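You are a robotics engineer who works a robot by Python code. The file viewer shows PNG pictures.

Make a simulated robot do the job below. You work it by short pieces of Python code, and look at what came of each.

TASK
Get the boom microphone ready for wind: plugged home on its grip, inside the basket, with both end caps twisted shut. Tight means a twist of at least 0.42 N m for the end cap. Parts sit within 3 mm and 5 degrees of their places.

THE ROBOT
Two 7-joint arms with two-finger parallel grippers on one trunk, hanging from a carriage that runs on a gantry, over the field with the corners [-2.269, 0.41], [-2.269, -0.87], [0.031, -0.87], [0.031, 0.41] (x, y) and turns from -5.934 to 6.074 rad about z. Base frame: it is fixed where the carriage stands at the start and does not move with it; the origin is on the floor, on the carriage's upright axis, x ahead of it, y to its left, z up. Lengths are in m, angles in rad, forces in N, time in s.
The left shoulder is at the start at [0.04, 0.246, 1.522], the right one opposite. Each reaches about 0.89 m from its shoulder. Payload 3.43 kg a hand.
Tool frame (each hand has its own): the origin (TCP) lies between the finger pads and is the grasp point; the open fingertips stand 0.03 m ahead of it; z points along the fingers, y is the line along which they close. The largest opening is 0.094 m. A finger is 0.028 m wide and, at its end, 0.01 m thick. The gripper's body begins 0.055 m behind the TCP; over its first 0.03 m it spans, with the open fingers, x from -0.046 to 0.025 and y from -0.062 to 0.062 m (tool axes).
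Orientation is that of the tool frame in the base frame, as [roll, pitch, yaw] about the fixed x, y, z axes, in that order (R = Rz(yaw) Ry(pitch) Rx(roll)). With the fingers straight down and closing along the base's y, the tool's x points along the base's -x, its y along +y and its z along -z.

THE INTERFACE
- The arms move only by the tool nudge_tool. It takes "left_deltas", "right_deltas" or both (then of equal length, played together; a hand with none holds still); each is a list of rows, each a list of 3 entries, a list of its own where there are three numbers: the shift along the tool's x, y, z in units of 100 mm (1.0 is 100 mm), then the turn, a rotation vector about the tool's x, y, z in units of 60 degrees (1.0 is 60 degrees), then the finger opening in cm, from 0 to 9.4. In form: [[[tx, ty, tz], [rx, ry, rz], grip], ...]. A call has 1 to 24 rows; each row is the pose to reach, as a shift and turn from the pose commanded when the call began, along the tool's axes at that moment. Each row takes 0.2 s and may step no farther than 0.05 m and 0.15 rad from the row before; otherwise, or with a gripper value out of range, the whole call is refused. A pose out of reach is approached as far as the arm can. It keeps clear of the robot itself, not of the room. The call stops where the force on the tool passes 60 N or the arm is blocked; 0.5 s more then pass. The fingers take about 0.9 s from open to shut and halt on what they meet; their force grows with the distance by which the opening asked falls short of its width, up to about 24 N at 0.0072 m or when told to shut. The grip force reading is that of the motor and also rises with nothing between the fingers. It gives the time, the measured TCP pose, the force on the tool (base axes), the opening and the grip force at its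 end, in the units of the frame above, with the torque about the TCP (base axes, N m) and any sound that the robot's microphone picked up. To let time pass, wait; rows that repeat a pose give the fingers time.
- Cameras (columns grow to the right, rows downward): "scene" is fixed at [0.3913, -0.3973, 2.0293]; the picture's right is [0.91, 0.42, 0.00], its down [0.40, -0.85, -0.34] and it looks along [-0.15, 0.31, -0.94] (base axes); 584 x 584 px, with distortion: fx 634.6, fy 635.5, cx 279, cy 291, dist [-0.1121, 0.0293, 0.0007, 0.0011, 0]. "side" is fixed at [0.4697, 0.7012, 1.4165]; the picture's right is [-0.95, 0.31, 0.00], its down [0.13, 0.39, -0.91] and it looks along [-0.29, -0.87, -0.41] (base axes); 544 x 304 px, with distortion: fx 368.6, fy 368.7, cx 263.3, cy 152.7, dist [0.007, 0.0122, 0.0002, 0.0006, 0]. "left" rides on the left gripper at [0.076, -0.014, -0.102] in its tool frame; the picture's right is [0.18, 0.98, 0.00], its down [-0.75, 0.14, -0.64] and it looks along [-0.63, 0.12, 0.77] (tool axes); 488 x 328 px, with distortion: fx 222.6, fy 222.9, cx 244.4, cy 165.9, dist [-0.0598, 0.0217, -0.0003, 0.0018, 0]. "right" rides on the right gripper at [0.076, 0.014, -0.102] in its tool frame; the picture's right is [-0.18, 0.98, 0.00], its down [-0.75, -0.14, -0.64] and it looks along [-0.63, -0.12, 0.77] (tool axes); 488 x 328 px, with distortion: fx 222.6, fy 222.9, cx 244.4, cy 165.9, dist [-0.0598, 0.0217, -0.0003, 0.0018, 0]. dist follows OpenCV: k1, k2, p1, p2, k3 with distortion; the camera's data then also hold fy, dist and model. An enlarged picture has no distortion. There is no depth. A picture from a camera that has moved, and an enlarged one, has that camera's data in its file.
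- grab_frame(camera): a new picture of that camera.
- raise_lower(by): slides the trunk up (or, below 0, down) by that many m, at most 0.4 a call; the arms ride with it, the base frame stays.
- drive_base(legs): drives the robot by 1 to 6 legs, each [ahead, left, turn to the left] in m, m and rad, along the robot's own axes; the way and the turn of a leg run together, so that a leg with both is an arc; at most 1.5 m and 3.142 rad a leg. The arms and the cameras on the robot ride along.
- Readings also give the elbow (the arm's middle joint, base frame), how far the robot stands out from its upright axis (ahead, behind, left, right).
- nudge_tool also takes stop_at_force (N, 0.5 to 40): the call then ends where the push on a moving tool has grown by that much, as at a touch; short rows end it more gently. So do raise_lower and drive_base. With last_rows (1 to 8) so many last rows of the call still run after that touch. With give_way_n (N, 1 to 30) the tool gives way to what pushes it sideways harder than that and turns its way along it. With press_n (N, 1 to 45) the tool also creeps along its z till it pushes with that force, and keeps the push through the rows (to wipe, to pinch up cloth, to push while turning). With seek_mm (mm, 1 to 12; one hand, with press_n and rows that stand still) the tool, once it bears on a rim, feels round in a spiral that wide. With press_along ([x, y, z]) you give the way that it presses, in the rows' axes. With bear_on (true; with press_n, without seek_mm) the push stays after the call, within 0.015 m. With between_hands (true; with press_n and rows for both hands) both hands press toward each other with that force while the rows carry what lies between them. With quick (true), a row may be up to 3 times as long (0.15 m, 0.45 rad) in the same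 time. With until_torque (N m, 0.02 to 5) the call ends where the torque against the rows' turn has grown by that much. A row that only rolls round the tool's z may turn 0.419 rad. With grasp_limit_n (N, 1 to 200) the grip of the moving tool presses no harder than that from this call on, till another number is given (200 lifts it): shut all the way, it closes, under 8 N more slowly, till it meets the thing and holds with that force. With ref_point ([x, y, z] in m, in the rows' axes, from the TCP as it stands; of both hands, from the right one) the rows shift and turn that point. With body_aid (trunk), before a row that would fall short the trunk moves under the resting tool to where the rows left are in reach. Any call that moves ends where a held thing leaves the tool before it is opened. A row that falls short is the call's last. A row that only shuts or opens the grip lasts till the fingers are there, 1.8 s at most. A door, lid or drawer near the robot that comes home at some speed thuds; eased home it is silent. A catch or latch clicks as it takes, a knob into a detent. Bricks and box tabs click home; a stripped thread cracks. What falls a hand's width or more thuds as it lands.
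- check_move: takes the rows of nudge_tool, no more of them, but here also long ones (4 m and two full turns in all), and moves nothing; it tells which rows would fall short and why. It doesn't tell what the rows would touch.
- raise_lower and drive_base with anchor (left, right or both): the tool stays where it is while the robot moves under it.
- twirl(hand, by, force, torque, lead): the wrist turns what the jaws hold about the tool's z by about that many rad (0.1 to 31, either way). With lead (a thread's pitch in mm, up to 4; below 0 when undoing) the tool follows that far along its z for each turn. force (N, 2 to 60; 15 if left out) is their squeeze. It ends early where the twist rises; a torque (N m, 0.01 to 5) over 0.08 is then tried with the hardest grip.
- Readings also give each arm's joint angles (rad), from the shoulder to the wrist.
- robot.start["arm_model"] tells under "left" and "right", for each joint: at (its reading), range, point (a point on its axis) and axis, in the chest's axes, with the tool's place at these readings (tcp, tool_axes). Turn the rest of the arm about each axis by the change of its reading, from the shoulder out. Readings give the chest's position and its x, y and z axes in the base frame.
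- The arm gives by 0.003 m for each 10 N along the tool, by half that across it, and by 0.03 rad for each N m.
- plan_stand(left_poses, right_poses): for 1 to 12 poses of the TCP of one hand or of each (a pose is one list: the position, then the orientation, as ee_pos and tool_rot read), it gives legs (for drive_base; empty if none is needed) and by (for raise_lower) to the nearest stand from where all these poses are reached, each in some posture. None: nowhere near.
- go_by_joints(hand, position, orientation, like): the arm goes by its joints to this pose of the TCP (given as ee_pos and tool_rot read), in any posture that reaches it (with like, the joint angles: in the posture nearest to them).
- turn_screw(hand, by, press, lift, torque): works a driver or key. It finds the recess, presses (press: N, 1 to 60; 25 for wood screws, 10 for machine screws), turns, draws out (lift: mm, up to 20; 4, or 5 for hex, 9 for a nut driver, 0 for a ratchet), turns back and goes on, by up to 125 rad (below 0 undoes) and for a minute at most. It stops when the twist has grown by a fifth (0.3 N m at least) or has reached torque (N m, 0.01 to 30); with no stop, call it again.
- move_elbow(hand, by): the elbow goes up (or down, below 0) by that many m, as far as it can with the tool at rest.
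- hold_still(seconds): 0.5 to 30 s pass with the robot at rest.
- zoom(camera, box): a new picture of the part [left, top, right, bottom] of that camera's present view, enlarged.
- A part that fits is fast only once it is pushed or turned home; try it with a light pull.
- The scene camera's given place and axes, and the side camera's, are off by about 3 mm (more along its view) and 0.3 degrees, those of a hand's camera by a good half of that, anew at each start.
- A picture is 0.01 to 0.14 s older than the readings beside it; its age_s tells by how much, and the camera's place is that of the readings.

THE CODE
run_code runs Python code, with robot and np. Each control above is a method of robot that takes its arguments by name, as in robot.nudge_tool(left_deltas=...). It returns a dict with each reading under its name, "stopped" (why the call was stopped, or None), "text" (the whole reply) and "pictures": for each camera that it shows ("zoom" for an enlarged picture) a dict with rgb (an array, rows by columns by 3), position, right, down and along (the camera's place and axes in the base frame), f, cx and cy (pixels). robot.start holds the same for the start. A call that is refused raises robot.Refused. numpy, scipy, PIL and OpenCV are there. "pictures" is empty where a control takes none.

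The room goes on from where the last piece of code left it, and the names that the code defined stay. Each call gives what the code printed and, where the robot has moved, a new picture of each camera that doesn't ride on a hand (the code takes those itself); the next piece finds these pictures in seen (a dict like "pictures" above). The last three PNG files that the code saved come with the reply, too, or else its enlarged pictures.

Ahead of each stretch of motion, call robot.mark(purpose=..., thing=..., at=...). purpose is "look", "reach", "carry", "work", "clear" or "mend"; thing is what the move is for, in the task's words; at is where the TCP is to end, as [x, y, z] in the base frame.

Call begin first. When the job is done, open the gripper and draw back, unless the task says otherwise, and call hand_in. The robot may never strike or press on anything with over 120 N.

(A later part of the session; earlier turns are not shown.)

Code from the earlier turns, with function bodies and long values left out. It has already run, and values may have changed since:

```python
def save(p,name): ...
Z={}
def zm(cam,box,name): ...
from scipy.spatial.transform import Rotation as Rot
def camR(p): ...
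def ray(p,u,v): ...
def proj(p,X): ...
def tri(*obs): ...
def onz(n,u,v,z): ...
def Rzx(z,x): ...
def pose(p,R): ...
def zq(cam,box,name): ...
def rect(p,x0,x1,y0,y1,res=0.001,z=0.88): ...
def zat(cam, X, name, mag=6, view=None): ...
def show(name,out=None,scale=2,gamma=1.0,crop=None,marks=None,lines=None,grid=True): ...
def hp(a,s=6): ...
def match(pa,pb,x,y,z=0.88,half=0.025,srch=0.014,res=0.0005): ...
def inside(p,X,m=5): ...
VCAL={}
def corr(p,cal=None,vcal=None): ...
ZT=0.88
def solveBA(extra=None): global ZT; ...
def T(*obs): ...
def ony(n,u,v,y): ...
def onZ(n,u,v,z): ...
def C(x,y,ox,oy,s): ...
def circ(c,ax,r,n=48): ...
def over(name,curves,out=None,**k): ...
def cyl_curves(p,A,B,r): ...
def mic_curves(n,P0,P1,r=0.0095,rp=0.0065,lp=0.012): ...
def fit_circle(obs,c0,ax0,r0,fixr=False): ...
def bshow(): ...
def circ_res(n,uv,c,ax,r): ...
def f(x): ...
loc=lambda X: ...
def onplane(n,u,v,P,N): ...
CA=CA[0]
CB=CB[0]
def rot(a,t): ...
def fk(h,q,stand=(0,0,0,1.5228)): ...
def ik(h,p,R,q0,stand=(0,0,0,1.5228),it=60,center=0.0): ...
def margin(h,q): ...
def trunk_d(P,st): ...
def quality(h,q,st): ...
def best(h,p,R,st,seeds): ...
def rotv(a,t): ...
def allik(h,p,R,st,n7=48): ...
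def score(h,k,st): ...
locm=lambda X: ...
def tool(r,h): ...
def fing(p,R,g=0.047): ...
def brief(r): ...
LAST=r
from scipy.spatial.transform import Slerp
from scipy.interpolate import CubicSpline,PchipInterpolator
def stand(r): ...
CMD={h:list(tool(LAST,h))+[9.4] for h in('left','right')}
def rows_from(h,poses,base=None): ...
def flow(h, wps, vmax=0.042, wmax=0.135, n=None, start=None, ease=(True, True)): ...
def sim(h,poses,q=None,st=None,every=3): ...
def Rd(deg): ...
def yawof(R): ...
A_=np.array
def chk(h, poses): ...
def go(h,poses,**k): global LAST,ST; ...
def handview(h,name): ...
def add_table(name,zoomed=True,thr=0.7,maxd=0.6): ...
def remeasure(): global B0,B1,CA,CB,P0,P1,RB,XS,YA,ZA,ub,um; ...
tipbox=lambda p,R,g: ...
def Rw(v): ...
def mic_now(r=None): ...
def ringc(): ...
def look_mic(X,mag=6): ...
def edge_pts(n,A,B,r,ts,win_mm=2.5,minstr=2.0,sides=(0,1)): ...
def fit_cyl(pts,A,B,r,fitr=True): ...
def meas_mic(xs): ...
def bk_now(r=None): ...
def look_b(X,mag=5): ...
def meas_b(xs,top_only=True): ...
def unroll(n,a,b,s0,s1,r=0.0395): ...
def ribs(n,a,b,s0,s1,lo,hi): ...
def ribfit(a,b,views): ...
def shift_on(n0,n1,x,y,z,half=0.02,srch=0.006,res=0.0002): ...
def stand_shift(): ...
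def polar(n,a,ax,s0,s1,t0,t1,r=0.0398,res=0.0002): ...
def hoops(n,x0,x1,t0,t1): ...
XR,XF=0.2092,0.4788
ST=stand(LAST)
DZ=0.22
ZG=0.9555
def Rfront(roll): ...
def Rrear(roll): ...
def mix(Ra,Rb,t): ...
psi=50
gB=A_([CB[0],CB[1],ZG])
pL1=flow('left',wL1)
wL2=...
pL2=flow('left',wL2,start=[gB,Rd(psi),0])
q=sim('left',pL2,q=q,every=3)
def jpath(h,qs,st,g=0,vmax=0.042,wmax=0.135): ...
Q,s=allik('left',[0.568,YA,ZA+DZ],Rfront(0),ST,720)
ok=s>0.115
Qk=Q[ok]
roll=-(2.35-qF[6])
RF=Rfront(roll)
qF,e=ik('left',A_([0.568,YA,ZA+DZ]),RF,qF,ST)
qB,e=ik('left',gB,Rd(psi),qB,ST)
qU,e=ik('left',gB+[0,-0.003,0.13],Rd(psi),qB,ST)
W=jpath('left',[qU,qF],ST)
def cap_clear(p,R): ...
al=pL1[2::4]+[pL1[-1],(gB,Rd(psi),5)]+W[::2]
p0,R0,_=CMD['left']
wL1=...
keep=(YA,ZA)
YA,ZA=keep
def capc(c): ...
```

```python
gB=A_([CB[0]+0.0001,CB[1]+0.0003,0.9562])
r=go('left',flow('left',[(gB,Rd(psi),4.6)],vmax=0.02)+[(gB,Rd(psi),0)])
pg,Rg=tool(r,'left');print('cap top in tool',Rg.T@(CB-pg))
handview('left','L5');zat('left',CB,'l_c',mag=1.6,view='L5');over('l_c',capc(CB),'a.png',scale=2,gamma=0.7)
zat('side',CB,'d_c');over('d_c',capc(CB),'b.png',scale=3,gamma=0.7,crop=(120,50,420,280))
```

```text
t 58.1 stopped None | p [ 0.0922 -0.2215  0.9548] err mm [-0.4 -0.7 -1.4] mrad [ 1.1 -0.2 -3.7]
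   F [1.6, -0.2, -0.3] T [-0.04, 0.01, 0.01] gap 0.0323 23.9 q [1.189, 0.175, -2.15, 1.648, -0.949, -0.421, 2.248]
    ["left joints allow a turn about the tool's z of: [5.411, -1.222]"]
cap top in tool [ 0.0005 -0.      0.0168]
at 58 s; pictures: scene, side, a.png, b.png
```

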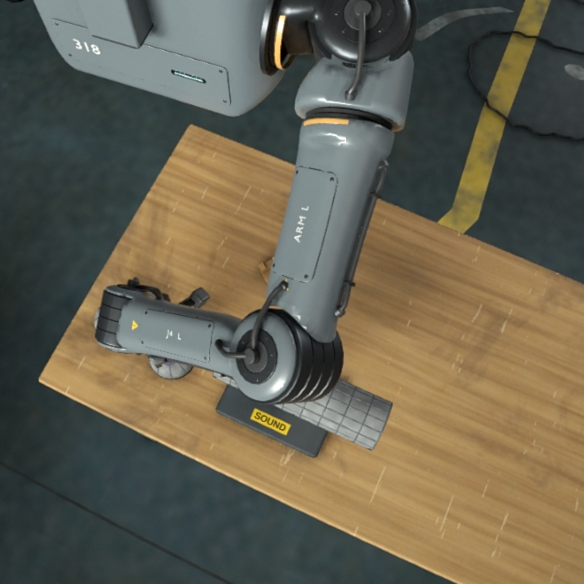

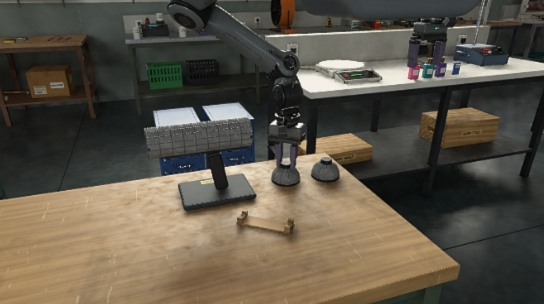

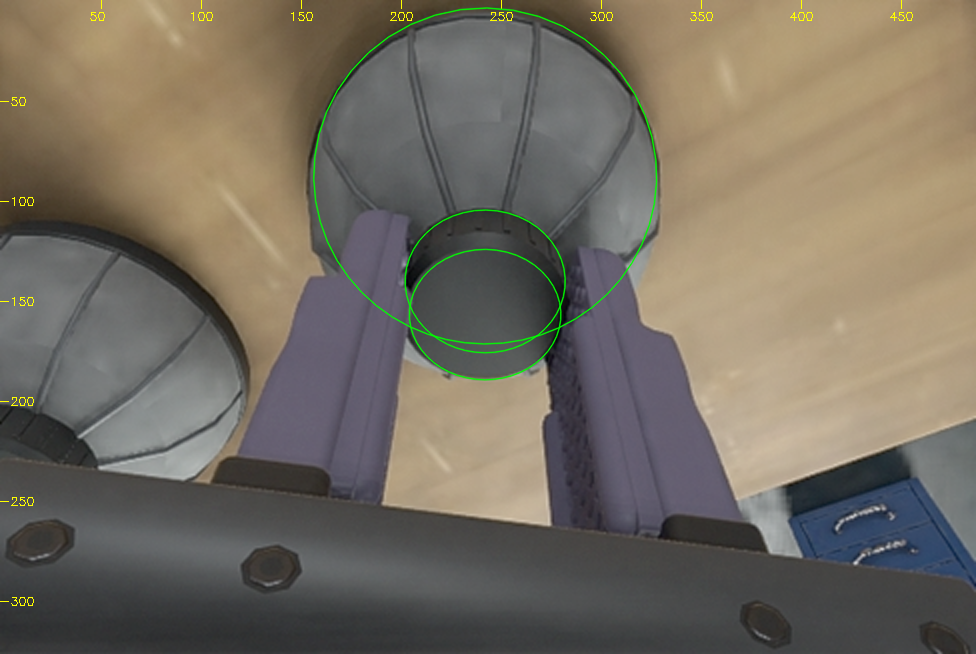

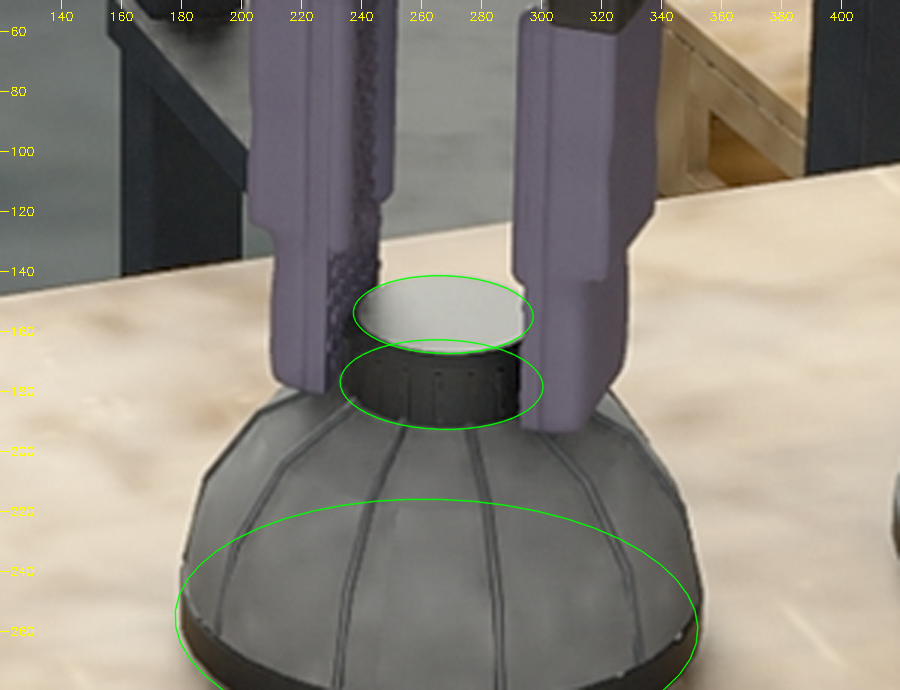

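```python
ZA=1.0562;YA=-0.2094
q=np.array(LAST['left_joint angles'])
qU,e=ik('left',gB+[0,-0.003,0.12],Rd(psi),q,ST)
PF=A_([0.568,YA,ZA+DZ]);qF,e=ik('left',PF,RF,qF,ST)
W=jpath('left',[qU,qF],ST)
for i,w in enumerate(W):
    t=i/24;w[0]=w[0]+A_([0,0,0.105])*np.sin(np.pi*t**0.6)**1.0*(1-0.3*t)
wps=[(gB+[0,0,0.05],Rd(psi),0)]+[tuple(w) for w in W[::3]]
ps=flow('left',wps,vmax=0.042,wmax=0.125);print(len(ps))
for p,R,g in ps: print(np.round(p,3),np.round(R[:,2],2),'%.3f'%cap_clear(p,R))
q=sim('left',ps)
print(chk('left',ps[:24] if len(ps)<=24 else ps[::2]+[ps[-1]]))
```

```text
27
[ 0.093 -0.221  0.972] [ 0.  0. -1.] 0.042
[ 0.093 -0.221  1.005] [ 0.  0. -1.] 0.042
[ 0.093 -0.222  1.045] [ 0. -0. -1.] 0.046
[ 0.093 -0.224  1.082] [-0.01  0.02 -1.  ] 0.069
[ 0.093 -0.223  1.108] [-0.06  0.09 -0.99] 0.076
[ 0.095 -0.222  1.129] [-0.12  0.17 -0.98] 0.079
[ 0.096 -0.222  1.144] [-0.18  0.23 -0.96] 0.082
[ 0.098 -0.224  1.154] [-0.26  0.28 -0.92] 0.088
[ 0.1   -0.23   1.161] [-0.35  0.32 -0.88] 0.093
[ 0.103 -0.238  1.167] [-0.43  0.35 -0.83] 0.098
[ 0.109 -0.247  1.173] [-0.52  0.35 -0.78] 0.101
[ 0.119 -0.259  1.178] [-0.61  0.35 -0.71] 0.101
[ 0.132 -0.273  1.183] [-0.69  0.33 -0.64] 0.099
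[ 0.15  -0.287  1.188] [-0.77  0.29 -0.56] 0.094
[ 0.175 -0.302  1.193] [-0.84  0.24 -0.48] 0.087
[ 0.207 -0.315  1.199] [-0.9   0.19 -0.39] 0.082
[ 0.245 -0.326  1.205] [-0.94  0.13 -0.31] 0.084
[ 0.285 -0.328  1.212] [-0.97  0.08 -0.23] 0.094
[ 0.325 -0.326  1.218] [-0.98  0.04 -0.17] 0.097
[ 0.364 -0.322  1.225] [-0.99  0.   -0.11] 0.094
[ 0.403 -0.314  1.233] [-1.   -0.01 -0.07] 0.093
[ 0.439 -0.298  1.24 ] [-1.   -0.02 -0.04] 0.096
[ 0.474 -0.28   1.248] [-1.   -0.03 -0.01] 0.111
[ 0.508 -0.26   1.257] [-1.   -0.02 -0.01] 0.121
[ 0.539 -0.236  1.267] [-1.   -0.01 -0.  ] 0.126
[ 0.56  -0.218  1.273] [-1. -0. -0.] 0.131
[ 0.568 -0.209  1.276] [-1.  0. -0.] 0.135
0 [ 0.093 -0.221  0.972] [ 1.21  0.19 -2.13  1.7  -0.98 -0.42  2.29] el [ 0.34 -0.25  1.39] 
3 [ 0.093 -0.224  1.082] [ 1.4   0.25 -1.99  1.97 -1.19 -0.31  2.5 ] el [ 0.36 -0.27  1.45] 
6 [ 0.096 -0.222  1.144] [ 1.44  0.44 -1.83  2.03 -1.17  0.    2.59] el [ 0.42 -0.25  1.47] 
9 [ 0.103 -0.238  1.167] [ 1.37  0.63 -1.74  1.98 -1.05  0.24  2.59] el [ 0.47 -0.21  1.46] 
12 [ 0.132 -0.273  1.183] [ 1.27  0.83 -1.66  1.88 -0.89  0.48  2.54] el [ 0.52 -0.17  1.45] 
15 [ 0.207 -0.315  1.199] [ 1.15  1.03 -1.59  1.75 -0.7   0.79  2.44] el [ 0.56 -0.11  1.44] 
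18 [ 0.325 -0.326  1.218] [ 1.05  1.2  -1.56  1.58 -0.54  1.16  2.3 ] el [ 0.59 -0.05  1.45] 
21 [ 0.439 -0.298  1.24 ] [ 1.12  1.33 -1.69  1.41 -0.51  1.5   2.08] el [ 0.6  -0.02  1.47] 
24 [ 0.539 -0.236  1.267] [ 1.6   1.44 -2.33  1.29 -0.21  1.8   2.06] el [0.61 0.01 1.5 ] 
26 [ 0.568 -0.209  1.276] [ 1.72  1.49 -2.47  1.26 -0.03  1.89  2.16] el [0.62 0.03 1.51] 
every row is in reach
at 58 s; pictures: scene, side
```

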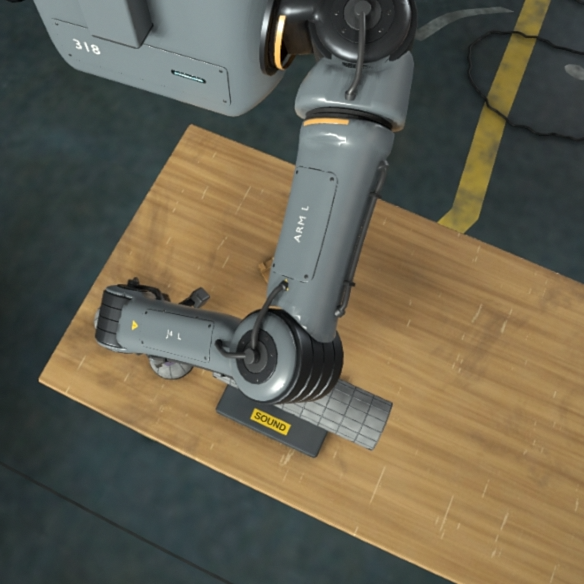

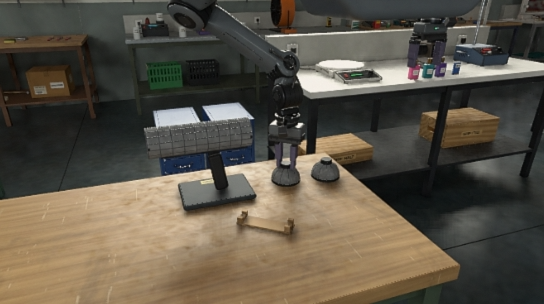

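```python
def steps(h,ps):
    W=[CMD[h]]+list(ps);return max(np.linalg.norm(a[0]-b[0]) for a,b in zip(W,W[1:])),max(Rot.from_matrix(a[1].T@b[1]).magnitude() for a,b in zip(W,W[1:]))
ps=flow('left',wps,vmax=0.042,wmax=0.125,n=24);print(steps('left',ps));print(chk('left',ps))
robot.mark(purpose='carry',thing='end cap',at=[0.568,YA,ZA])
r=go('left',ps);print(r['left_elbow'])
handview('left','L6');zat('left',tool(r,'left')[0]+tool(r,'left')[1][:,2]*0.017,'l_c2',mag=1.6,view='L6')
def capcur(p,R): return [circ(p+R[:,2]*z,R[:,2],rr) for z,rr in[(0.0168,0.015),(0.030,0.017),(0.0745,0.0445),(0.0665,0.0445)]]
over('l_c2',capcur(*tool(r,'left')),'a.png',scale=2,gamma=0.7)
```

```text
(np.float64(0.04581226632469414), 0.13634237502471716)
every row is in reach
t 63.4 stopped None | p [ 0.5681 -0.2086  1.2766] err mm [0.1 0.8 0.4] mrad [ 1.2  2.7 -2.3]
   F [-0.2, 0.2, -0.3] T [0.0, -0.01, 0.0] gap 0.0323 24.0 q [1.639, 1.504, -2.382, 1.26, 0.003, 1.894, 2.206]
    ["left joints allow a turn about the tool's z of: [5.061, -0.175]"]
[0.6175, 0.0379, 1.4988]
at 63 s; pictures: scene, side, a.png
```

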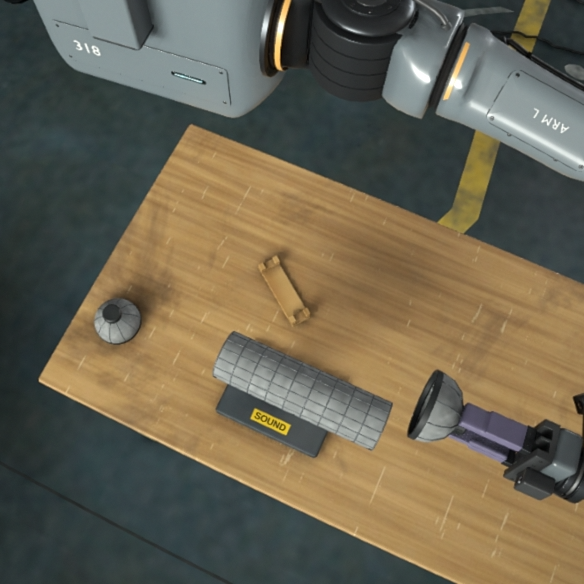

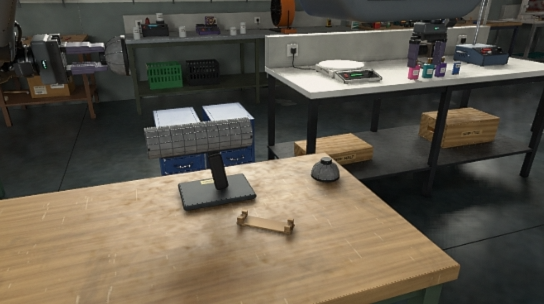

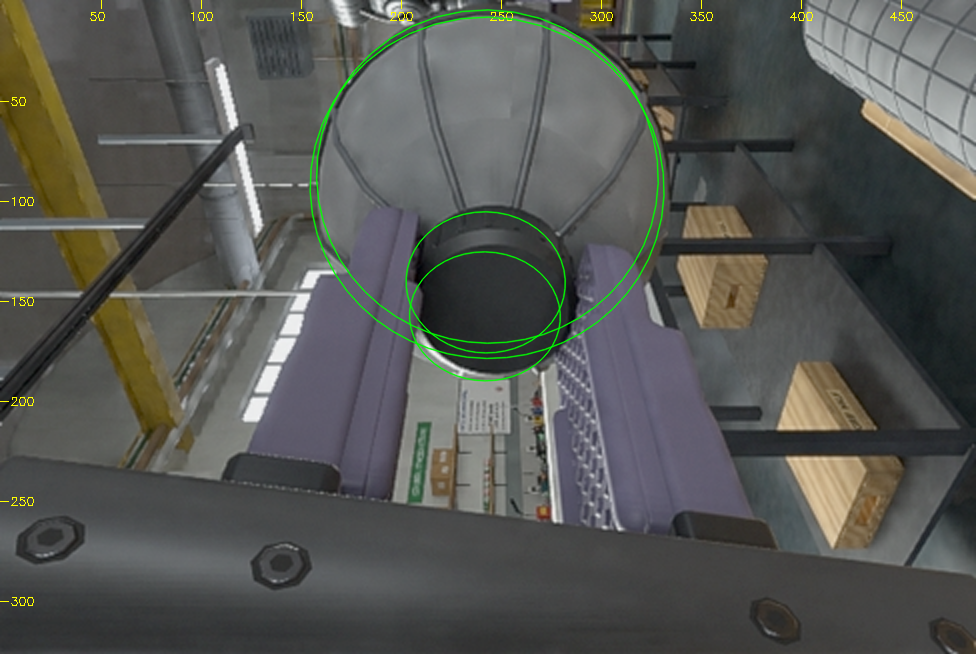

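```python
p,R=tool(r,'left')
for n,(pp,RR) in(('L5',(pg,Rg)),('L6',(p,R)),('l_c2',(p,R))): print(n,RR.T@(Z[n]['position']-pp),np.round(camR(Z[n])@RR,4).ravel())
print(VCAL.keys())
zat('scene',p+R[:,2]*0.06,'s_c');zat('side',p+R[:,2]*0.06,'d_c')
show('s_c','a.png',1.7,0.45);over('s_c',capcur(p,R),'b.png',scale=1.5,gamma=0.6);over('d_c',capcur(p,R),'c.png',scale=2,gamma=0.6)
```

```text
L5 [ 0.0759 -0.0152 -0.1023] [ 0.1847  0.9828 -0.0003 -0.7543  0.1416 -0.6411 -0.6301  0.1186  0.7674]
L6 [ 0.077  -0.0134 -0.1021] [ 0.1857  0.9826  0.0006 -0.7532  0.1428 -0.6421 -0.631   0.1188  0.7666]
l_c2 [ 0.077  -0.0134 -0.1021] [ 0.1857  0.9826  0.0006 -0.7532  0.1428 -0.6421 -0.631   0.1188  0.7666]
dict_keys(['left0', 'right0', 'L1', 'L2', 'L3', 'L4'])
at 63 s; pictures: a.png, b.png, c.png
```

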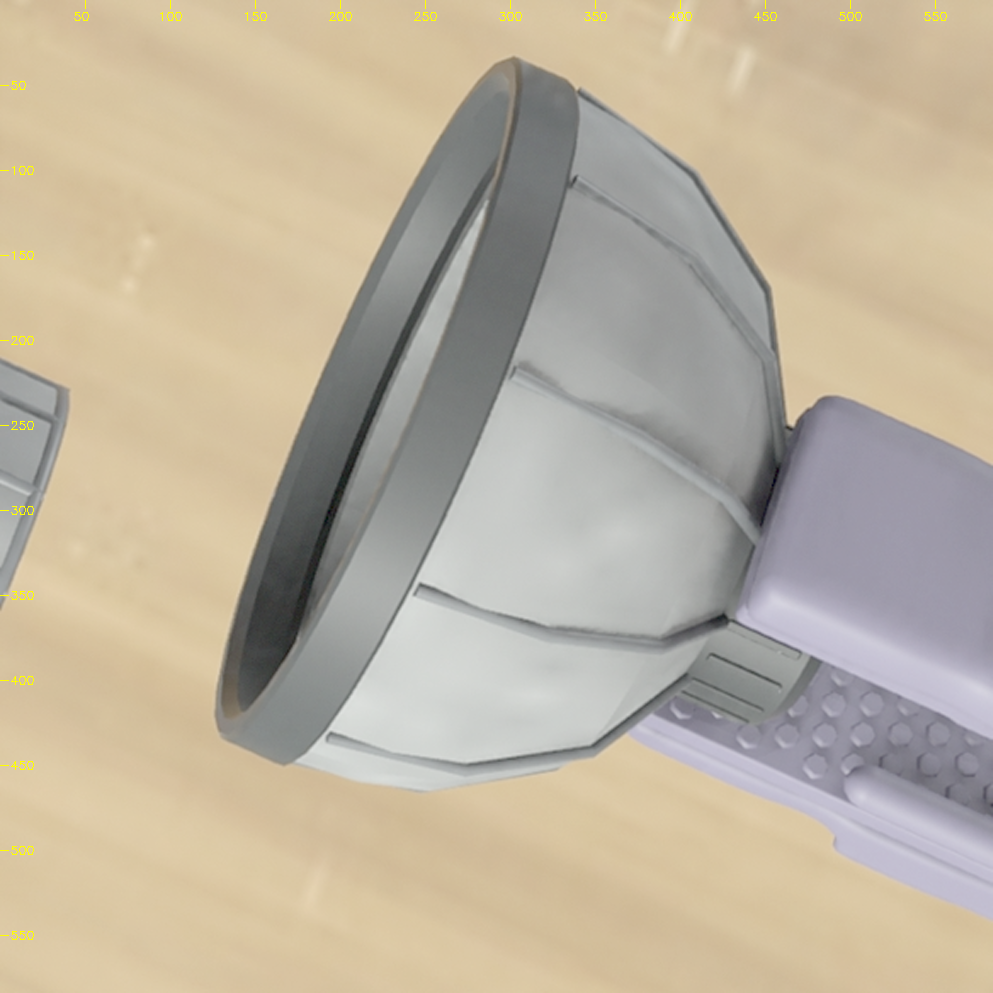

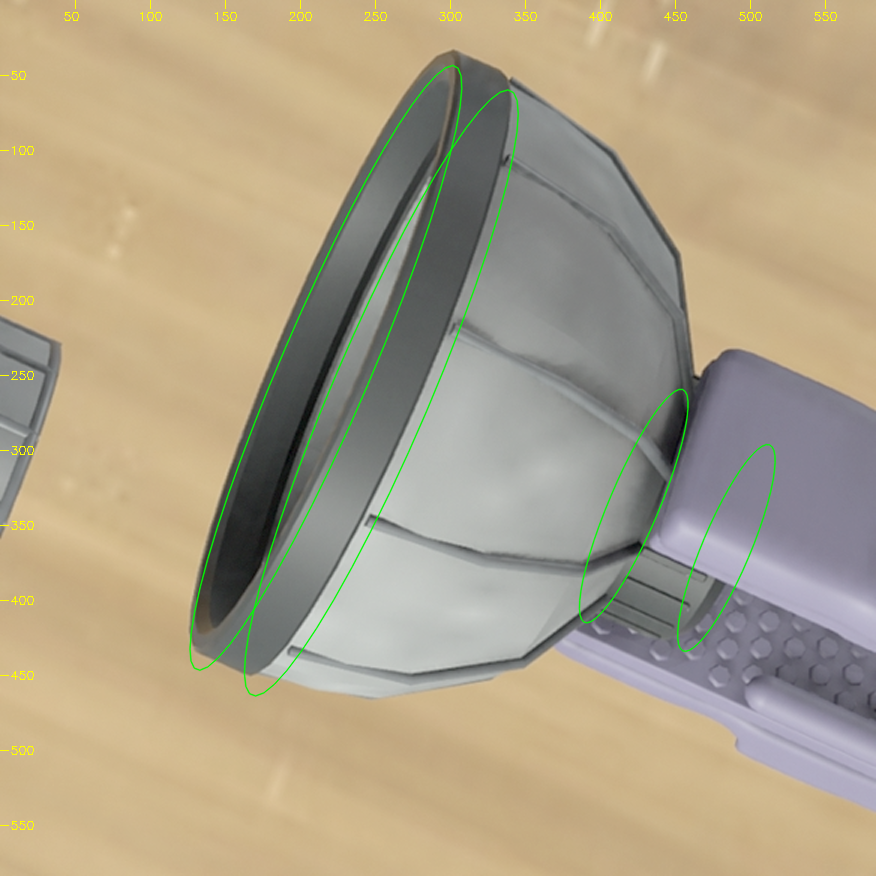

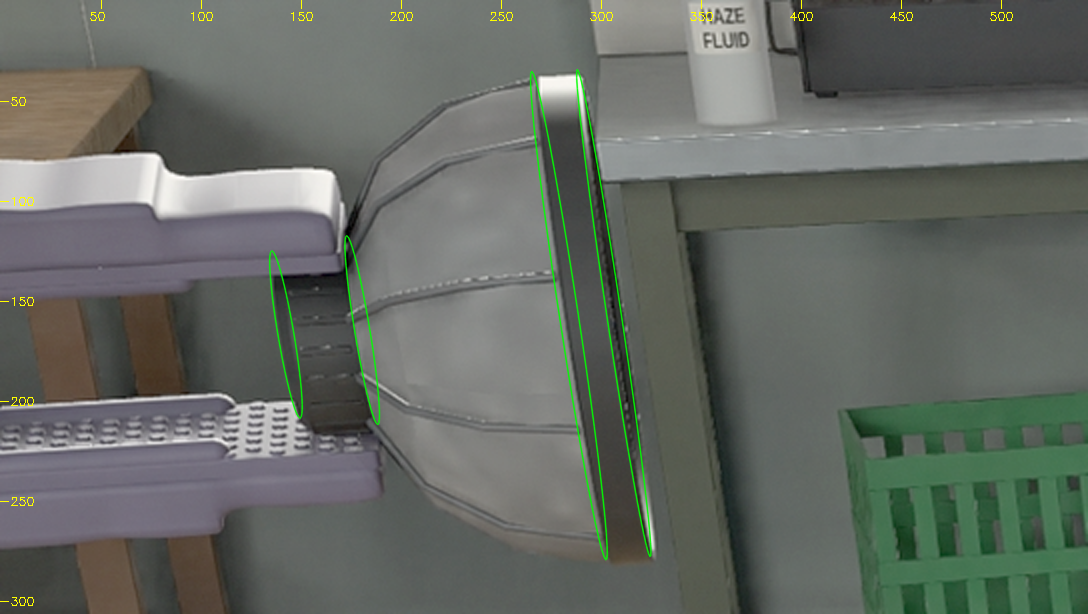

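```python
gA=A_([CA[0],CA[1],0.9562]);psr=250
CMD['right']=list(tool(LAST,'right'))+[9.4]
wR1=[(A_([-0.27,-0.262,1.17]),Rd(150),8),(A_([-0.11,-0.225,1.09]),Rd(215),6.2),(gA+[0,0,0.055],Rd(psr),5.2)]
pR1=flow('right',wR1,wmax=0.135);print(len(pR1),steps('right',pR1));q=sim('right',pR1+[(gA,Rd(psr),5)],every=4)
PR=A_([XR-0.0745-0.014,YA,ZA+DZ]);RRr=Rrear(0.25)
wR2=[(gA+[0,0,0.06],Rd(psr),0),(A_([-0.01,-0.21,1.13]),mix(Rd(psr),RRr,0.35),0),(A_([0.07,-0.21,1.24]),mix(Rd(psr),RRr,0.75),0),(PR,RRr,0)]
pR2=flow('right',wR2,start=[gA,Rd(psr),0]);print(len(pR2));q=sim('right',pR2,q=q,every=2)
print(np.round([cap_clear(p,R) for p,R,g in pR2],3))
al=pR1[2::3]+[pR1[-1],(gA,Rd(psr),5)]+pR2[1::2]+[pR2[-1]];print(len(al),chk('right',al))
```

```text
22 (np.float64(0.025250777562102932), 0.13457049822656628)
0 [-0.4   -0.286  1.208] [-0.37  1.83  0.03  2.13 -1.15  0.02  2.13] el [-0.54 -0.06  1.59] 
4 [-0.328 -0.273  1.189] [-0.7   2.02  0.23  2.26 -0.96 -0.04  1.9 ] el [-0.51 -0.12  1.62] 
8 [-0.251 -0.258  1.163] [-0.97  2.28  0.4   2.33 -0.81 -0.15  1.65] el [-0.45 -0.2   1.63] 
12 [-0.174 -0.24   1.129] [-1.14  2.49  0.51  2.34 -0.72 -0.23  1.32] el [-0.39 -0.26  1.61] ERR 0.017
13 [-0.155 -0.236  1.119] [-1.14  2.49  0.5   2.35 -0.69 -0.24  1.19] el [-0.39 -0.26  1.61] ERR 0.035
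14 [-0.136 -0.231  1.108] [-1.14  2.49  0.5   2.36 -0.66 -0.24  1.05] el [-0.39 -0.26  1.61] ERR 0.053
15 [-0.118 -0.227  1.096] [-1.14  2.49  0.49  2.37 -0.62 -0.24  0.91] el [-0.39 -0.26  1.61] ERR 0.072
16 [-0.101 -0.223  1.083] [-1.14  2.49  0.49  2.38 -0.59 -0.25  0.77] el [-0.39 -0.26  1.61] ERR 0.091
17 [-0.084 -0.219  1.067] [-1.14  2.49  0.47  2.38 -0.56 -0.25  0.62] el [-0.39 -0.26  1.61] ERR 0.112
18 [-0.067 -0.215  1.05 ] [-1.14  2.49  0.46  2.38 -0.52 -0.25  0.47] el [-0.39 -0.26  1.61] ERR 0.134
19 [-0.051 -0.211  1.031] [-1.14  2.49  0.44  2.38 -0.49 -0.26  0.32] el [-0.39 -0.26  1.61] ERR 0.157
20 [-0.039 -0.208  1.017] [-1.14  2.49  0.46  2.4  -0.5  -0.27  0.24] el [-0.39 -0.26  1.61] ERR 0.173
21 [-0.035 -0.207  1.011] [-1.14  2.49  0.53  2.42 -0.6  -0.31  0.26] el [-0.39 -0.26  1.62] ERR 0.184
22 [-0.035 -0.207  0.956] [-1.14  2.49  0.44  2.38 -0.52 -0.29  0.18] el [-0.39 -0.26  1.61] ERR 0.224
20
0 [-0.035 -0.207  0.972] [-1.14  2.49  0.45  2.39 -0.52 -0.3   0.19] el [-0.39 -0.26  1.61] ERR 0.211
1 [-0.035 -0.207  1.004] [-1.14  2.49  0.52  2.42 -0.59 -0.3   0.25] el [-0.39 -0.26  1.62] ERR 0.189
2 [-0.034 -0.207  1.035] [-1.14  2.49  0.49  2.43 -0.51 -0.32  0.17] el [-0.39 -0.26  1.61] ERR 0.160
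3 [-0.032 -0.207  1.057] [-1.14  2.49  0.45  2.44 -0.4  -0.38  0.03] el [-0.39 -0.26  1.61] ERR 0.138
4 [-0.028 -0.208  1.077] [-1.14  2.49  0.44  2.46 -0.33 -0.44 -0.08] el [-0.39 -0.26  1.61] ERR 0.121
5 [-0.023 -0.209  1.094] [-1.14  2.49  0.44  2.48 -0.25 -0.5  -0.2 ] el [-0.39 -0.26  1.61] ERR 0.107
6 [-0.017 -0.21   1.111] [-1.14  2.49  0.42  2.48 -0.16 -0.52 -0.34] el [-0.39 -0.26  1.61] ERR 0.095
7 [-0.011 -0.21   1.128] [-1.14  2.49  0.4   2.48 -0.05 -0.53 -0.48] el [-0.39 -0.26  1.61] ERR 0.086
8 [-0.003 -0.21   1.146] [-1.14  2.49  0.38  2.48  0.06 -0.52 -0.63] el [-0.39 -0.26  1.61] ERR 0.078
9 [ 0.007 -0.21   1.164] [-1.14  2.49  0.37  2.48  0.17 -0.49 -0.78] el [-0.39 -0.26  1.61] ERR 0.074
10 [ 0.019 -0.21   1.182] [-1.14  2.49  0.36  2.48  0.27 -0.46 -0.91] el [-0.39 -0.26  1.61] ERR 0.073
11 [ 0.032 -0.21   1.2  ] [-1.14  2.49  0.37  2.5   0.34 -0.44 -1.03] el [-0.39 -0.26  1.61] ERR 0.071
12 [ 0.046 -0.21   1.216] [-1.14  2.49  0.38  2.5   0.41 -0.47 -1.16] el [-0.39 -0.26  1.61] ERR 0.077
13 [ 0.06 -0.21  1.23] [-1.14  2.49  0.43  2.5   0.41 -0.41 -1.22] el [-0.39 -0.26  1.61] ERR 0.079
14 [ 0.072 -0.21   1.242] [-1.14  2.49  0.48  2.5   0.41 -0.35 -1.28] el [-0.39 -0.26  1.61] ERR 0.084
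15 [ 0.084 -0.21   1.252] [-1.14  2.49  0.52  2.5   0.41 -0.28 -1.34] el [-0.39 -0.26  1.62] ERR 0.092
16 [ 0.096 -0.21   1.262] [-1.14  2.49  0.56  2.48  0.41 -0.2  -1.4 ] el [-0.39 -0.26  1.62] ERR 0.102
17 [ 0.109 -0.21   1.27 ] [-1.14  2.49  0.59  2.45  0.41 -0.12 -1.47] el [-0.39 -0.26  1.62] ERR 0.113
18 [ 0.117 -0.209  1.274] [-1.14  2.49  0.4   2.45  0.68  0.03 -1.67] el [-0.39 -0.26  1.61] ERR 0.108
19 [ 0.121 -0.209  1.276] [-1.14  2.49  0.41  2.44  0.68  0.05 -1.68] el [-0.39 -0.26  1.61] ERR 0.111
[0.169 0.169 0.172 0.18  0.178 0.167 0.157 0.146 0.135 0.127 0.121 0.119 0.117 0.114 0.112 0.113 0.119 0.126 0.132 0.135]
20 right hand would fall short: row 5, 6, 7, 8, 9, 10, 11, 12, 13, 14, 15, 16, 17, 18, 19, 20 (row 5: joint 1, 2 at its end (1 is at the shoulder); short by 0.05 m and 0.297 rad; another posture of the arm reaches the last pose; with body_aid the robot looks for a place from which the rows are in reach)
at 63 s; pictures: scene, side
```

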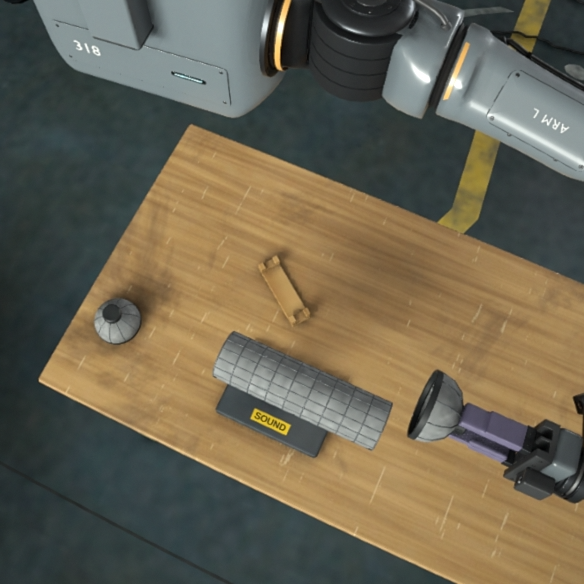

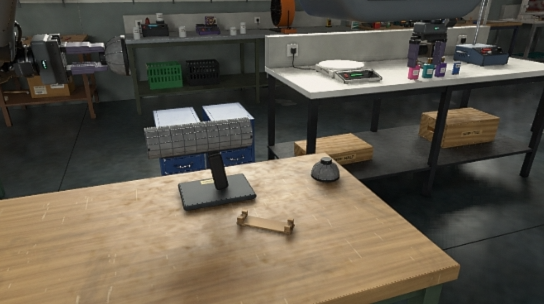

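```python
q0=np.array(LAST['right_joint angles']);pa=gA+[0,0,0.06]
Q,s=allik('right',pa,Rd(psr),ST,180);k=np.argsort(-s)[:200:8];print(np.round(np.c_[Q[k],s[k]],2))
qA=Q[s.argmax()]
for t in np.linspace(0,1,9):
    x,R,P,_=fk('right',q0+(qA-q0)*t,ST);print(np.round(x,3),np.round(R[:,2],2),np.round(P[3],2))
Q,s=allik('right',PR,RRr,ST,180);k=np.argsort(-s)[:200:8];print(np.round(np.c_[Q[k],s[k]],2))
```

```text
[[ 1.28  0.33 -2.12  1.94 -1.05 -0.48  0.42  0.41]
 [-0.28  0.13 -0.51  2.   -0.17 -1.7  -2.02  0.31]
 [ 1.4   0.24 -2.27  1.96 -0.92 -0.42  0.49  0.3 ]
 [-0.13  0.27 -0.82  1.99  0.61 -1.72 -2.48  0.29]
 [-0.3  -0.05 -0.27  1.97 -0.84 -1.74 -1.64  0.27]
 [ 1.45  0.2  -2.33  1.96 -0.86 -0.39  0.52  0.23]
 [ 1.5   0.15 -2.4   1.97 -0.8  -0.36  0.56  0.17]
 [ 0.17  0.36 -1.23  1.89  1.42 -1.86 -2.9   0.05]]
[-0.407 -0.285  1.213] [-0. -0. -1.] [-0.54 -0.06  1.59]
[-0.387 -0.261  1.159] [ 0.12  0.01 -0.99] [-0.55 -0.04  1.53]
[-0.331 -0.246  1.109] [ 0.24  0.04 -0.97] [-0.54 -0.04  1.47]
[-0.25  -0.235  1.071] [ 0.34  0.09 -0.94] [-0.52 -0.06  1.41]
[-0.162 -0.224  1.051] [ 0.39  0.15 -0.91] [-0.49 -0.1   1.37]
[-0.086 -0.208  1.042] [ 0.38  0.2  -0.9 ] [-0.44 -0.15  1.34]
[-0.036 -0.19   1.036] [ 0.3   0.21 -0.93] [-0.39 -0.21  1.35]
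[-0.019 -0.185  1.026] [ 0.16  0.15 -0.97] [-0.33 -0.26  1.37]
[-0.034 -0.207  1.016] [-0.  0. -1.] [-0.27 -0.3   1.41]
[[-0.11  0.24 -0.37  2.18 -1.07 -0.04 -2.44  0.33]
 [ 0.36  0.73 -1.08  2.22 -0.31  0.1  -2.23  0.3 ]
 [ 1.44  0.55 -2.44  2.2   0.75  0.04 -1.92  0.13]]
at 63 s; pictures: none, as the robot has not moved
```

```python
psr=320;pa=gA+[0,0,0.075]
qA,e=ik('right',pa,Rd(psr),[1.15,0.4,-1.95,1.95,-1.15,-0.5,-0.8],ST);print(qA,e)
robot.mark(purpose='reach',thing='end cap',at=[float(v) for v in gA])
r=robot.go_by_joints(hand='right',position=[float(v) for v in pa],orientation=pose(pa,Rd(psr))[3:],like=[float(v) for v in qA]);LAST=r;brief(r)
CMD['right']=[pa,Rd(psr),9.4]
handview('right','R1');add_table('R1');solveBA();keep=(YA,ZA);remeasure();YA,ZA=keep
zat('right',CA,'r_c',mag=2,view='R1');over('r_c',capc(CA),'a.png',scale=2)
```

```text
[ 1.1969  0.3918 -1.962   1.9715 -1.1999 -0.5232 -0.8201] 3.396451706281907e-06
t 67.3 stopped None
left [0.5686, -0.2091, 1.2768] [-1.568, 0.196, 1.568] F [0.0, 1.1, 0.0] T [0.01, 0.0, -0.05] gap 0.0323 24.0 q [1.642, 1.503, -2.388, 1.257, 0.0, 1.895, 2.201]
right [-0.0358, -0.2074, 1.0315] [3.138, 0.001, -0.694] F [-0.2, 0.4, -0.9] T [-0.01, 0.01, -0.01] gap 0.0938 0.0 q [1.189, 0.396, -1.943, 1.979, -1.225, -0.529, -0.815]
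R1 t0.07_-0.14 [0.89 0.05] [ 2.9 -1.9]
R1 t0.07_-0.08 [0.91 0.04] [ 3.1 -2.1]
R1 t0.07_-0.02 [0.94 0.05] [ 3.  -2.6]
R1 t0.07_0.04 [0.98 0.04] [ 3. -3.]
R1 t0.07_0.10 [0.97 0.04] [ 3.  -3.7]
R1 t0.07_0.16 [0.97 0.02] [ 3.  -4.3]
R1 t0.13_-0.08 [0.91 0.03] [ 2.7 -2.2]
R1 t0.13_-0.02 [0.85 0.02] [ 2.6 -2.7]
R1 t0.13_0.10 [0.89 0.01] [ 2.7 -3.9]
R1 t0.13_0.16 [0.82 0.02] [ 2.4 -4.5]
ZT 0.8805 +- 0.0013 rms mm 0.13731606722406908 max 0.9484784171617477
scene [ 0.6 -1.2 -2.2  4.5 -0.8  0.8] +- [1.1 1.3 1.5 1.1 1.  1. ]
side [ 1.8  0.5 -0.8 -1.2  0.3 -3.5] +- [1.2 1.4 1.2 1.  1.2 0.5]
left [ 0.9  1.9  4.5  0.6 -4.2  1.8] +- [0.5 0.9 1.  1.3 1.3 1.2]
right [ 3.3 -0.4 -2.1  1.4 -3.1  2.8] +- [0.6 0.9 1.  1.6 1.3 1.4]
L1 [-0.1  0.1  0.2  0.5  0.9 -0.3]
L2 [ 0.2 -0.2  0.1 -0.4 -0.5 -0.5]
L3 [-0.1 -0.  -0.2 -0.2  0.1  0.4]
L4 [ 0.3 -0.  -0.  -0.1 -0.9 -0.1]
R1 [ 0.1  0.3  0.1  1.  -0.2  0.4]
left0 [-0.2  0.2  0.1  0.4 -0.2  0.8]
right0 [ 0.  -0.3 -0.2 -0.7 -0.3  0. ]
shM [ 0.4241 -0.2212  1.0284]
shP [ 0.424  -0.1971  1.0278]
tipM [ 0.436  -0.2172  1.0267]
tipP [ 0.4359 -0.2011  1.0266]
mic [0.1366 0.0491 0.9039] [ 0.3149 -0.0825  0.9037] 
basket [ 0.5528 -0.1583  0.921 ] [0.5287 0.1101 0.921 ] 0.03985735505643464 
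caps [-0.0341 -0.2072  0.9379] [ 0.0931 -0.2213  0.9381] 
axis -0.20913147313225705 1.056137947979961 socket [ 0.2563 -0.2097  1.0565]
at 67 s; pictures: scene, side, a.png
```

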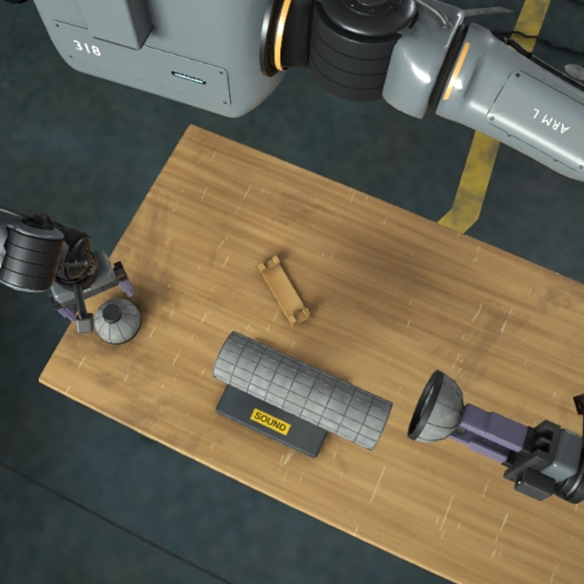

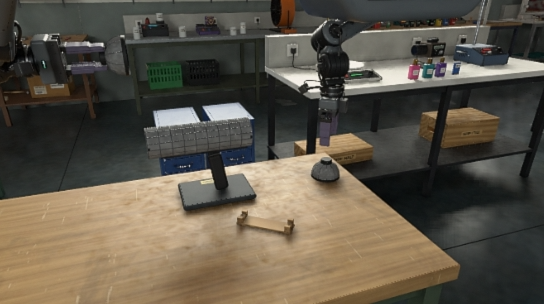

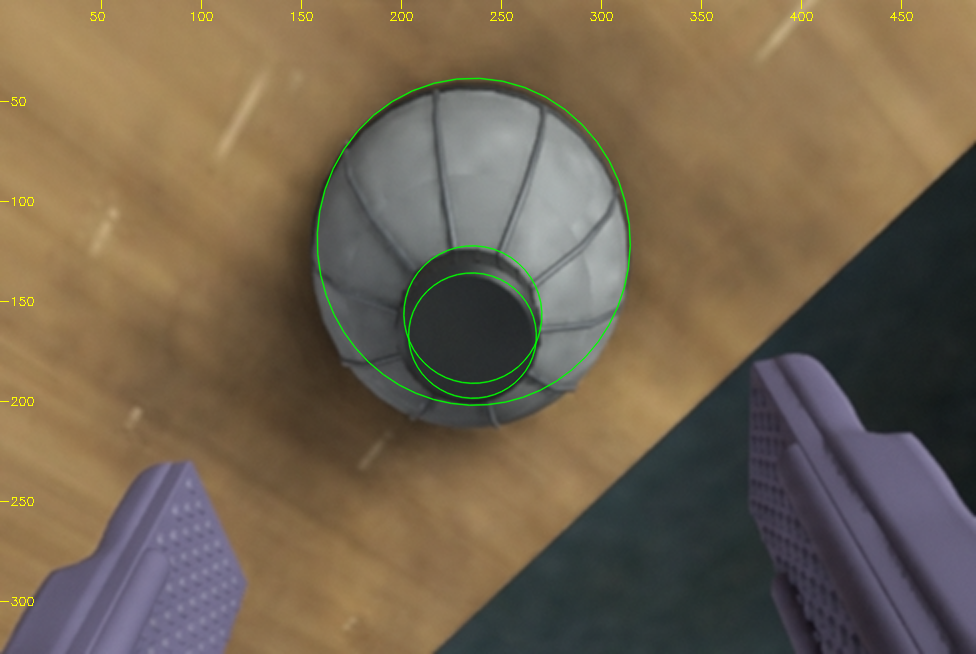

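```python
gA=A_([CA[0],CA[1],0.9560])+Rd(psr)@A_([-0.0003,-0.0007,0])
r=go('right',flow('right',[(gA+[0,0,0.025],Rd(psr),5.2),(gA,Rd(psr),4.6)],vmax=0.02)+[(gA,Rd(psr),0)])
pg,Rg=tool(r,'right');print('cap top in tool',Rg.T@(CA-pg))
handview('right','R2');zat('right',CA,'r_c',mag=1.6,view='R2');over('r_c',capc(CA),'a.png',scale=2,gamma=0.7)
zat('side',CA,'d_c');over('d_c',capc(CA),'b.png',scale=3,gamma=0.7,crop=(120,50,420,280))
RRr=Rrear(0.1);PR=A_([XR-0.0745-0.014,YA,ZA+DZ])
wR2=[(gA+[0,0,0.06],Rd(psr),0),(A_([-0.015,-0.21,1.13]),mix(Rd(psr),RRr,0.35),0),(A_([0.06,-0.21,1.24]),mix(Rd(psr),RRr,0.78),0),(PR,RRr,0)]
pR2=flow('right',wR2,wmax=0.125);print(len(pR2),steps('right',pR2));q=sim('right',pR2,every=2)
print(np.round([cap_clear(p,R) for p,R,g in pR2],3));print(chk('right',pR2))
```

```text
t 69.4 stopped None | p [-0.0344 -0.207   0.9555] err mm [-0.5 -0.6 -0.5] mrad [ 3.4 -1.5  1.1]
   F [0.0, 0.3, -0.6] T [0.01, 0.01, 0.0] gap 0.0325 24.2 q [1.063, 0.367, -2.005, 1.765, -1.033, -0.574, -1.025]
    ["right joints allow a turn about the tool's z of: [4.363, -2.269]"]
cap top in tool [ 0.0004 -0.      0.0176]
17 (np.float64(0.0327929552130166), 0.12077480222956721)
0 [-0.034 -0.206  0.972] [ 1.08  0.37 -1.99  1.81 -1.07 -0.58 -0.99] el [-0.29 -0.27  1.36] 
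2 [-0.033 -0.207  1.037] [ 1.18  0.47 -1.93  2.03 -1.13 -0.58 -0.92] el [-0.32 -0.27  1.39] 
4 [-0.026 -0.209  1.086] [ 1.2   0.67 -1.9   2.22 -0.91 -0.61 -1.16] el [-0.38 -0.25  1.41] 
6 [-0.015 -0.21   1.128] [ 1.18  0.86 -1.87  2.34 -0.64 -0.57 -1.47] el [-0.44 -0.22  1.42] 
8 [ 0.002 -0.21   1.17 ] [ 1.13  0.99 -1.84  2.4  -0.4  -0.45 -1.74] el [-0.47 -0.19  1.43] 
10 [ 0.029 -0.21   1.208] [ 1.07  1.02 -1.81  2.41 -0.2  -0.31 -1.93] el [-0.47 -0.17  1.42] 
12 [ 0.06 -0.21  1.24] [ 1.01  0.98 -1.79  2.37 -0.03 -0.15 -2.08] el [-0.47 -0.18  1.4 ] 
14 [ 0.099 -0.21   1.266] [ 0.94  0.88 -1.77  2.28  0.12  0.02 -2.19] el [-0.44 -0.19  1.38] 
16 [ 0.121 -0.209  1.276] [ 0.91  0.8  -1.76  2.22  0.18  0.1  -2.24] el [-0.42 -0.2   1.36] 
[0.168 0.168 0.174 0.182 0.17  0.159 0.148 0.138 0.132 0.133 0.135 0.128 0.12  0.118 0.123 0.13  0.135]
every row is in reach
at 69 s; pictures: scene, side, a.png, b.png
```

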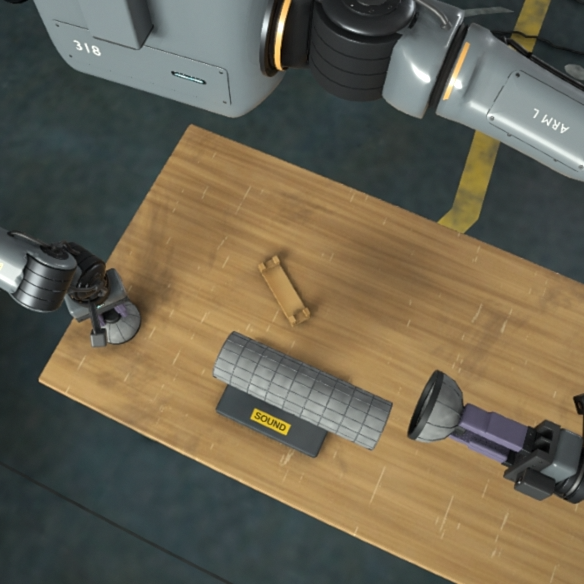

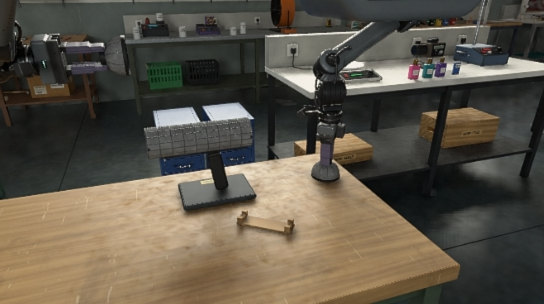

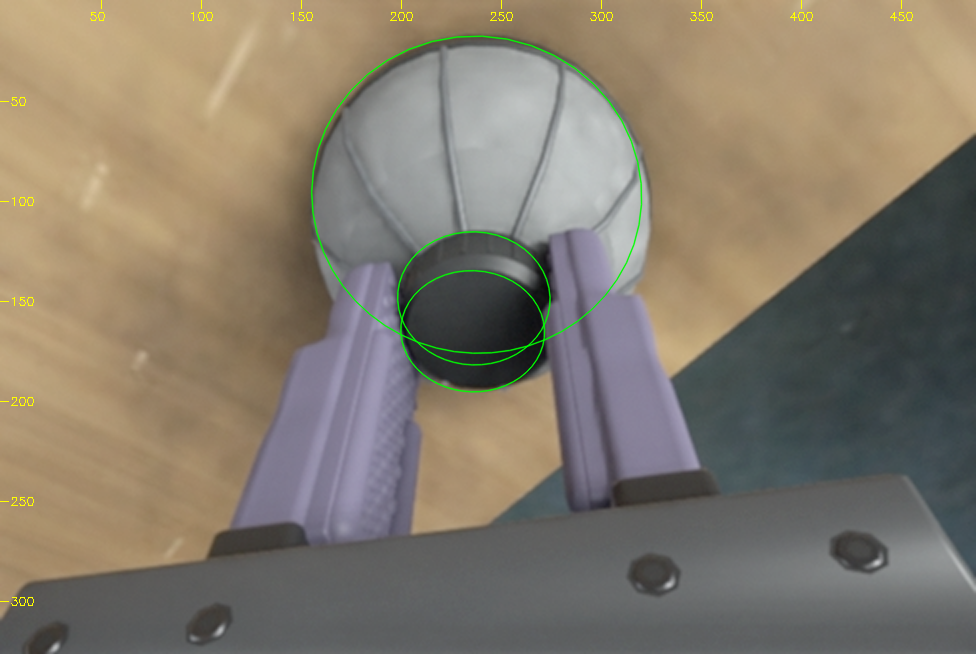

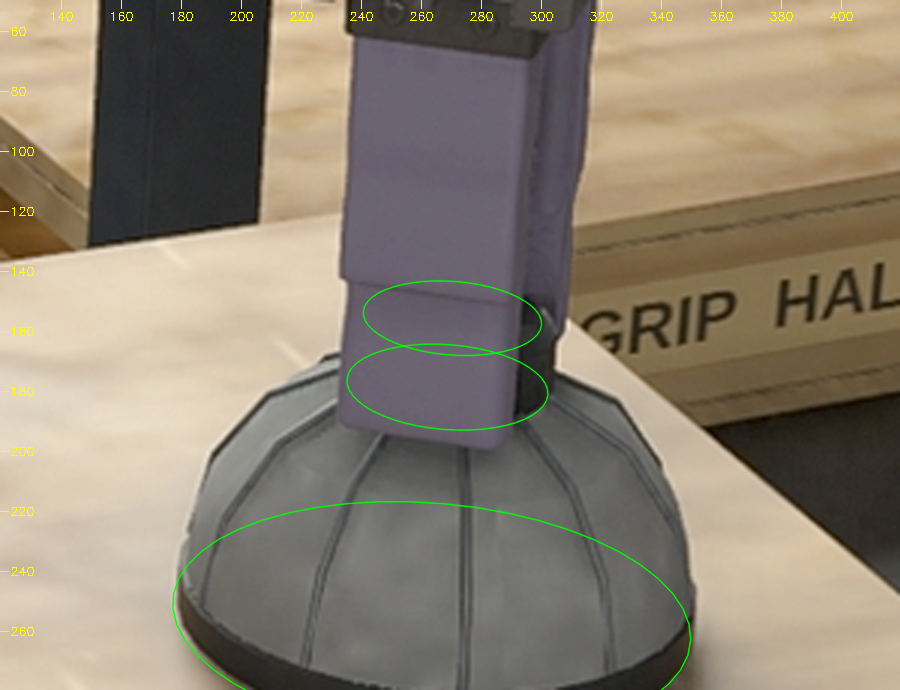

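```python
robot.mark(purpose='carry',thing='end cap',at=[float(PR[0]),YA,ZA])
r=go('right',pR2);print(r['right_elbow']);brief(r)
p,R=tool(r,'right');zat('scene',p+R[:,2]*0.06,'s_c');zat('side',p+R[:,2]*0.06,'d_c')
over('s_c',capcur(p,R),'b.png',scale=1.3,gamma=0.6);over('d_c',capcur(p,R),'c.png',scale=2,gamma=0.6)
print('rims at x',(p+R[:,2]*0.075)[0],tool(r,'left')[0][0]-0.075,'basket',XR,XF)
```

```text
t 73.3 stopped None | p [ 0.12   -0.2092  1.2766] err mm [-0.7  0.2  0.4] mrad [ 1.8  0.6 -0.4]
   F [-0.3, -0.3, 0.3] T [0.01, 0.01, 0.02] gap 0.0325 23.8 q [0.909, 0.801, -1.747, 2.229, 0.175, 0.098, -2.232]
    ["right joints allow a turn about the tool's z of: [5.411, -0.873]"]
[-0.4234, -0.1964, 1.3589]
t 73.3 stopped None
left [0.5684, -0.2089, 1.2767] [-1.568, 0.196, 1.568] F [-0.8, -0.4, -0.3] T [-0.01, -0.02, 0.01] gap 0.0323 24.1 q [1.641, 1.501, -2.386, 1.257, -0.005, 1.895, 2.196]
right [0.12, -0.2092, 1.2766] [-1.577, -1.469, -1.565] F [-0.3, -0.3, 0.3] T [0.01, 0.01, 0.02] gap 0.0325 23.8 q [0.909, 0.801, -1.747, 2.229, 0.175, 0.098, -2.232]
rims at x 0.19499997981656947 0.4934 basket 0.2092 0.4788
at 73 s; pictures: scene, side, b.png, c.png
```

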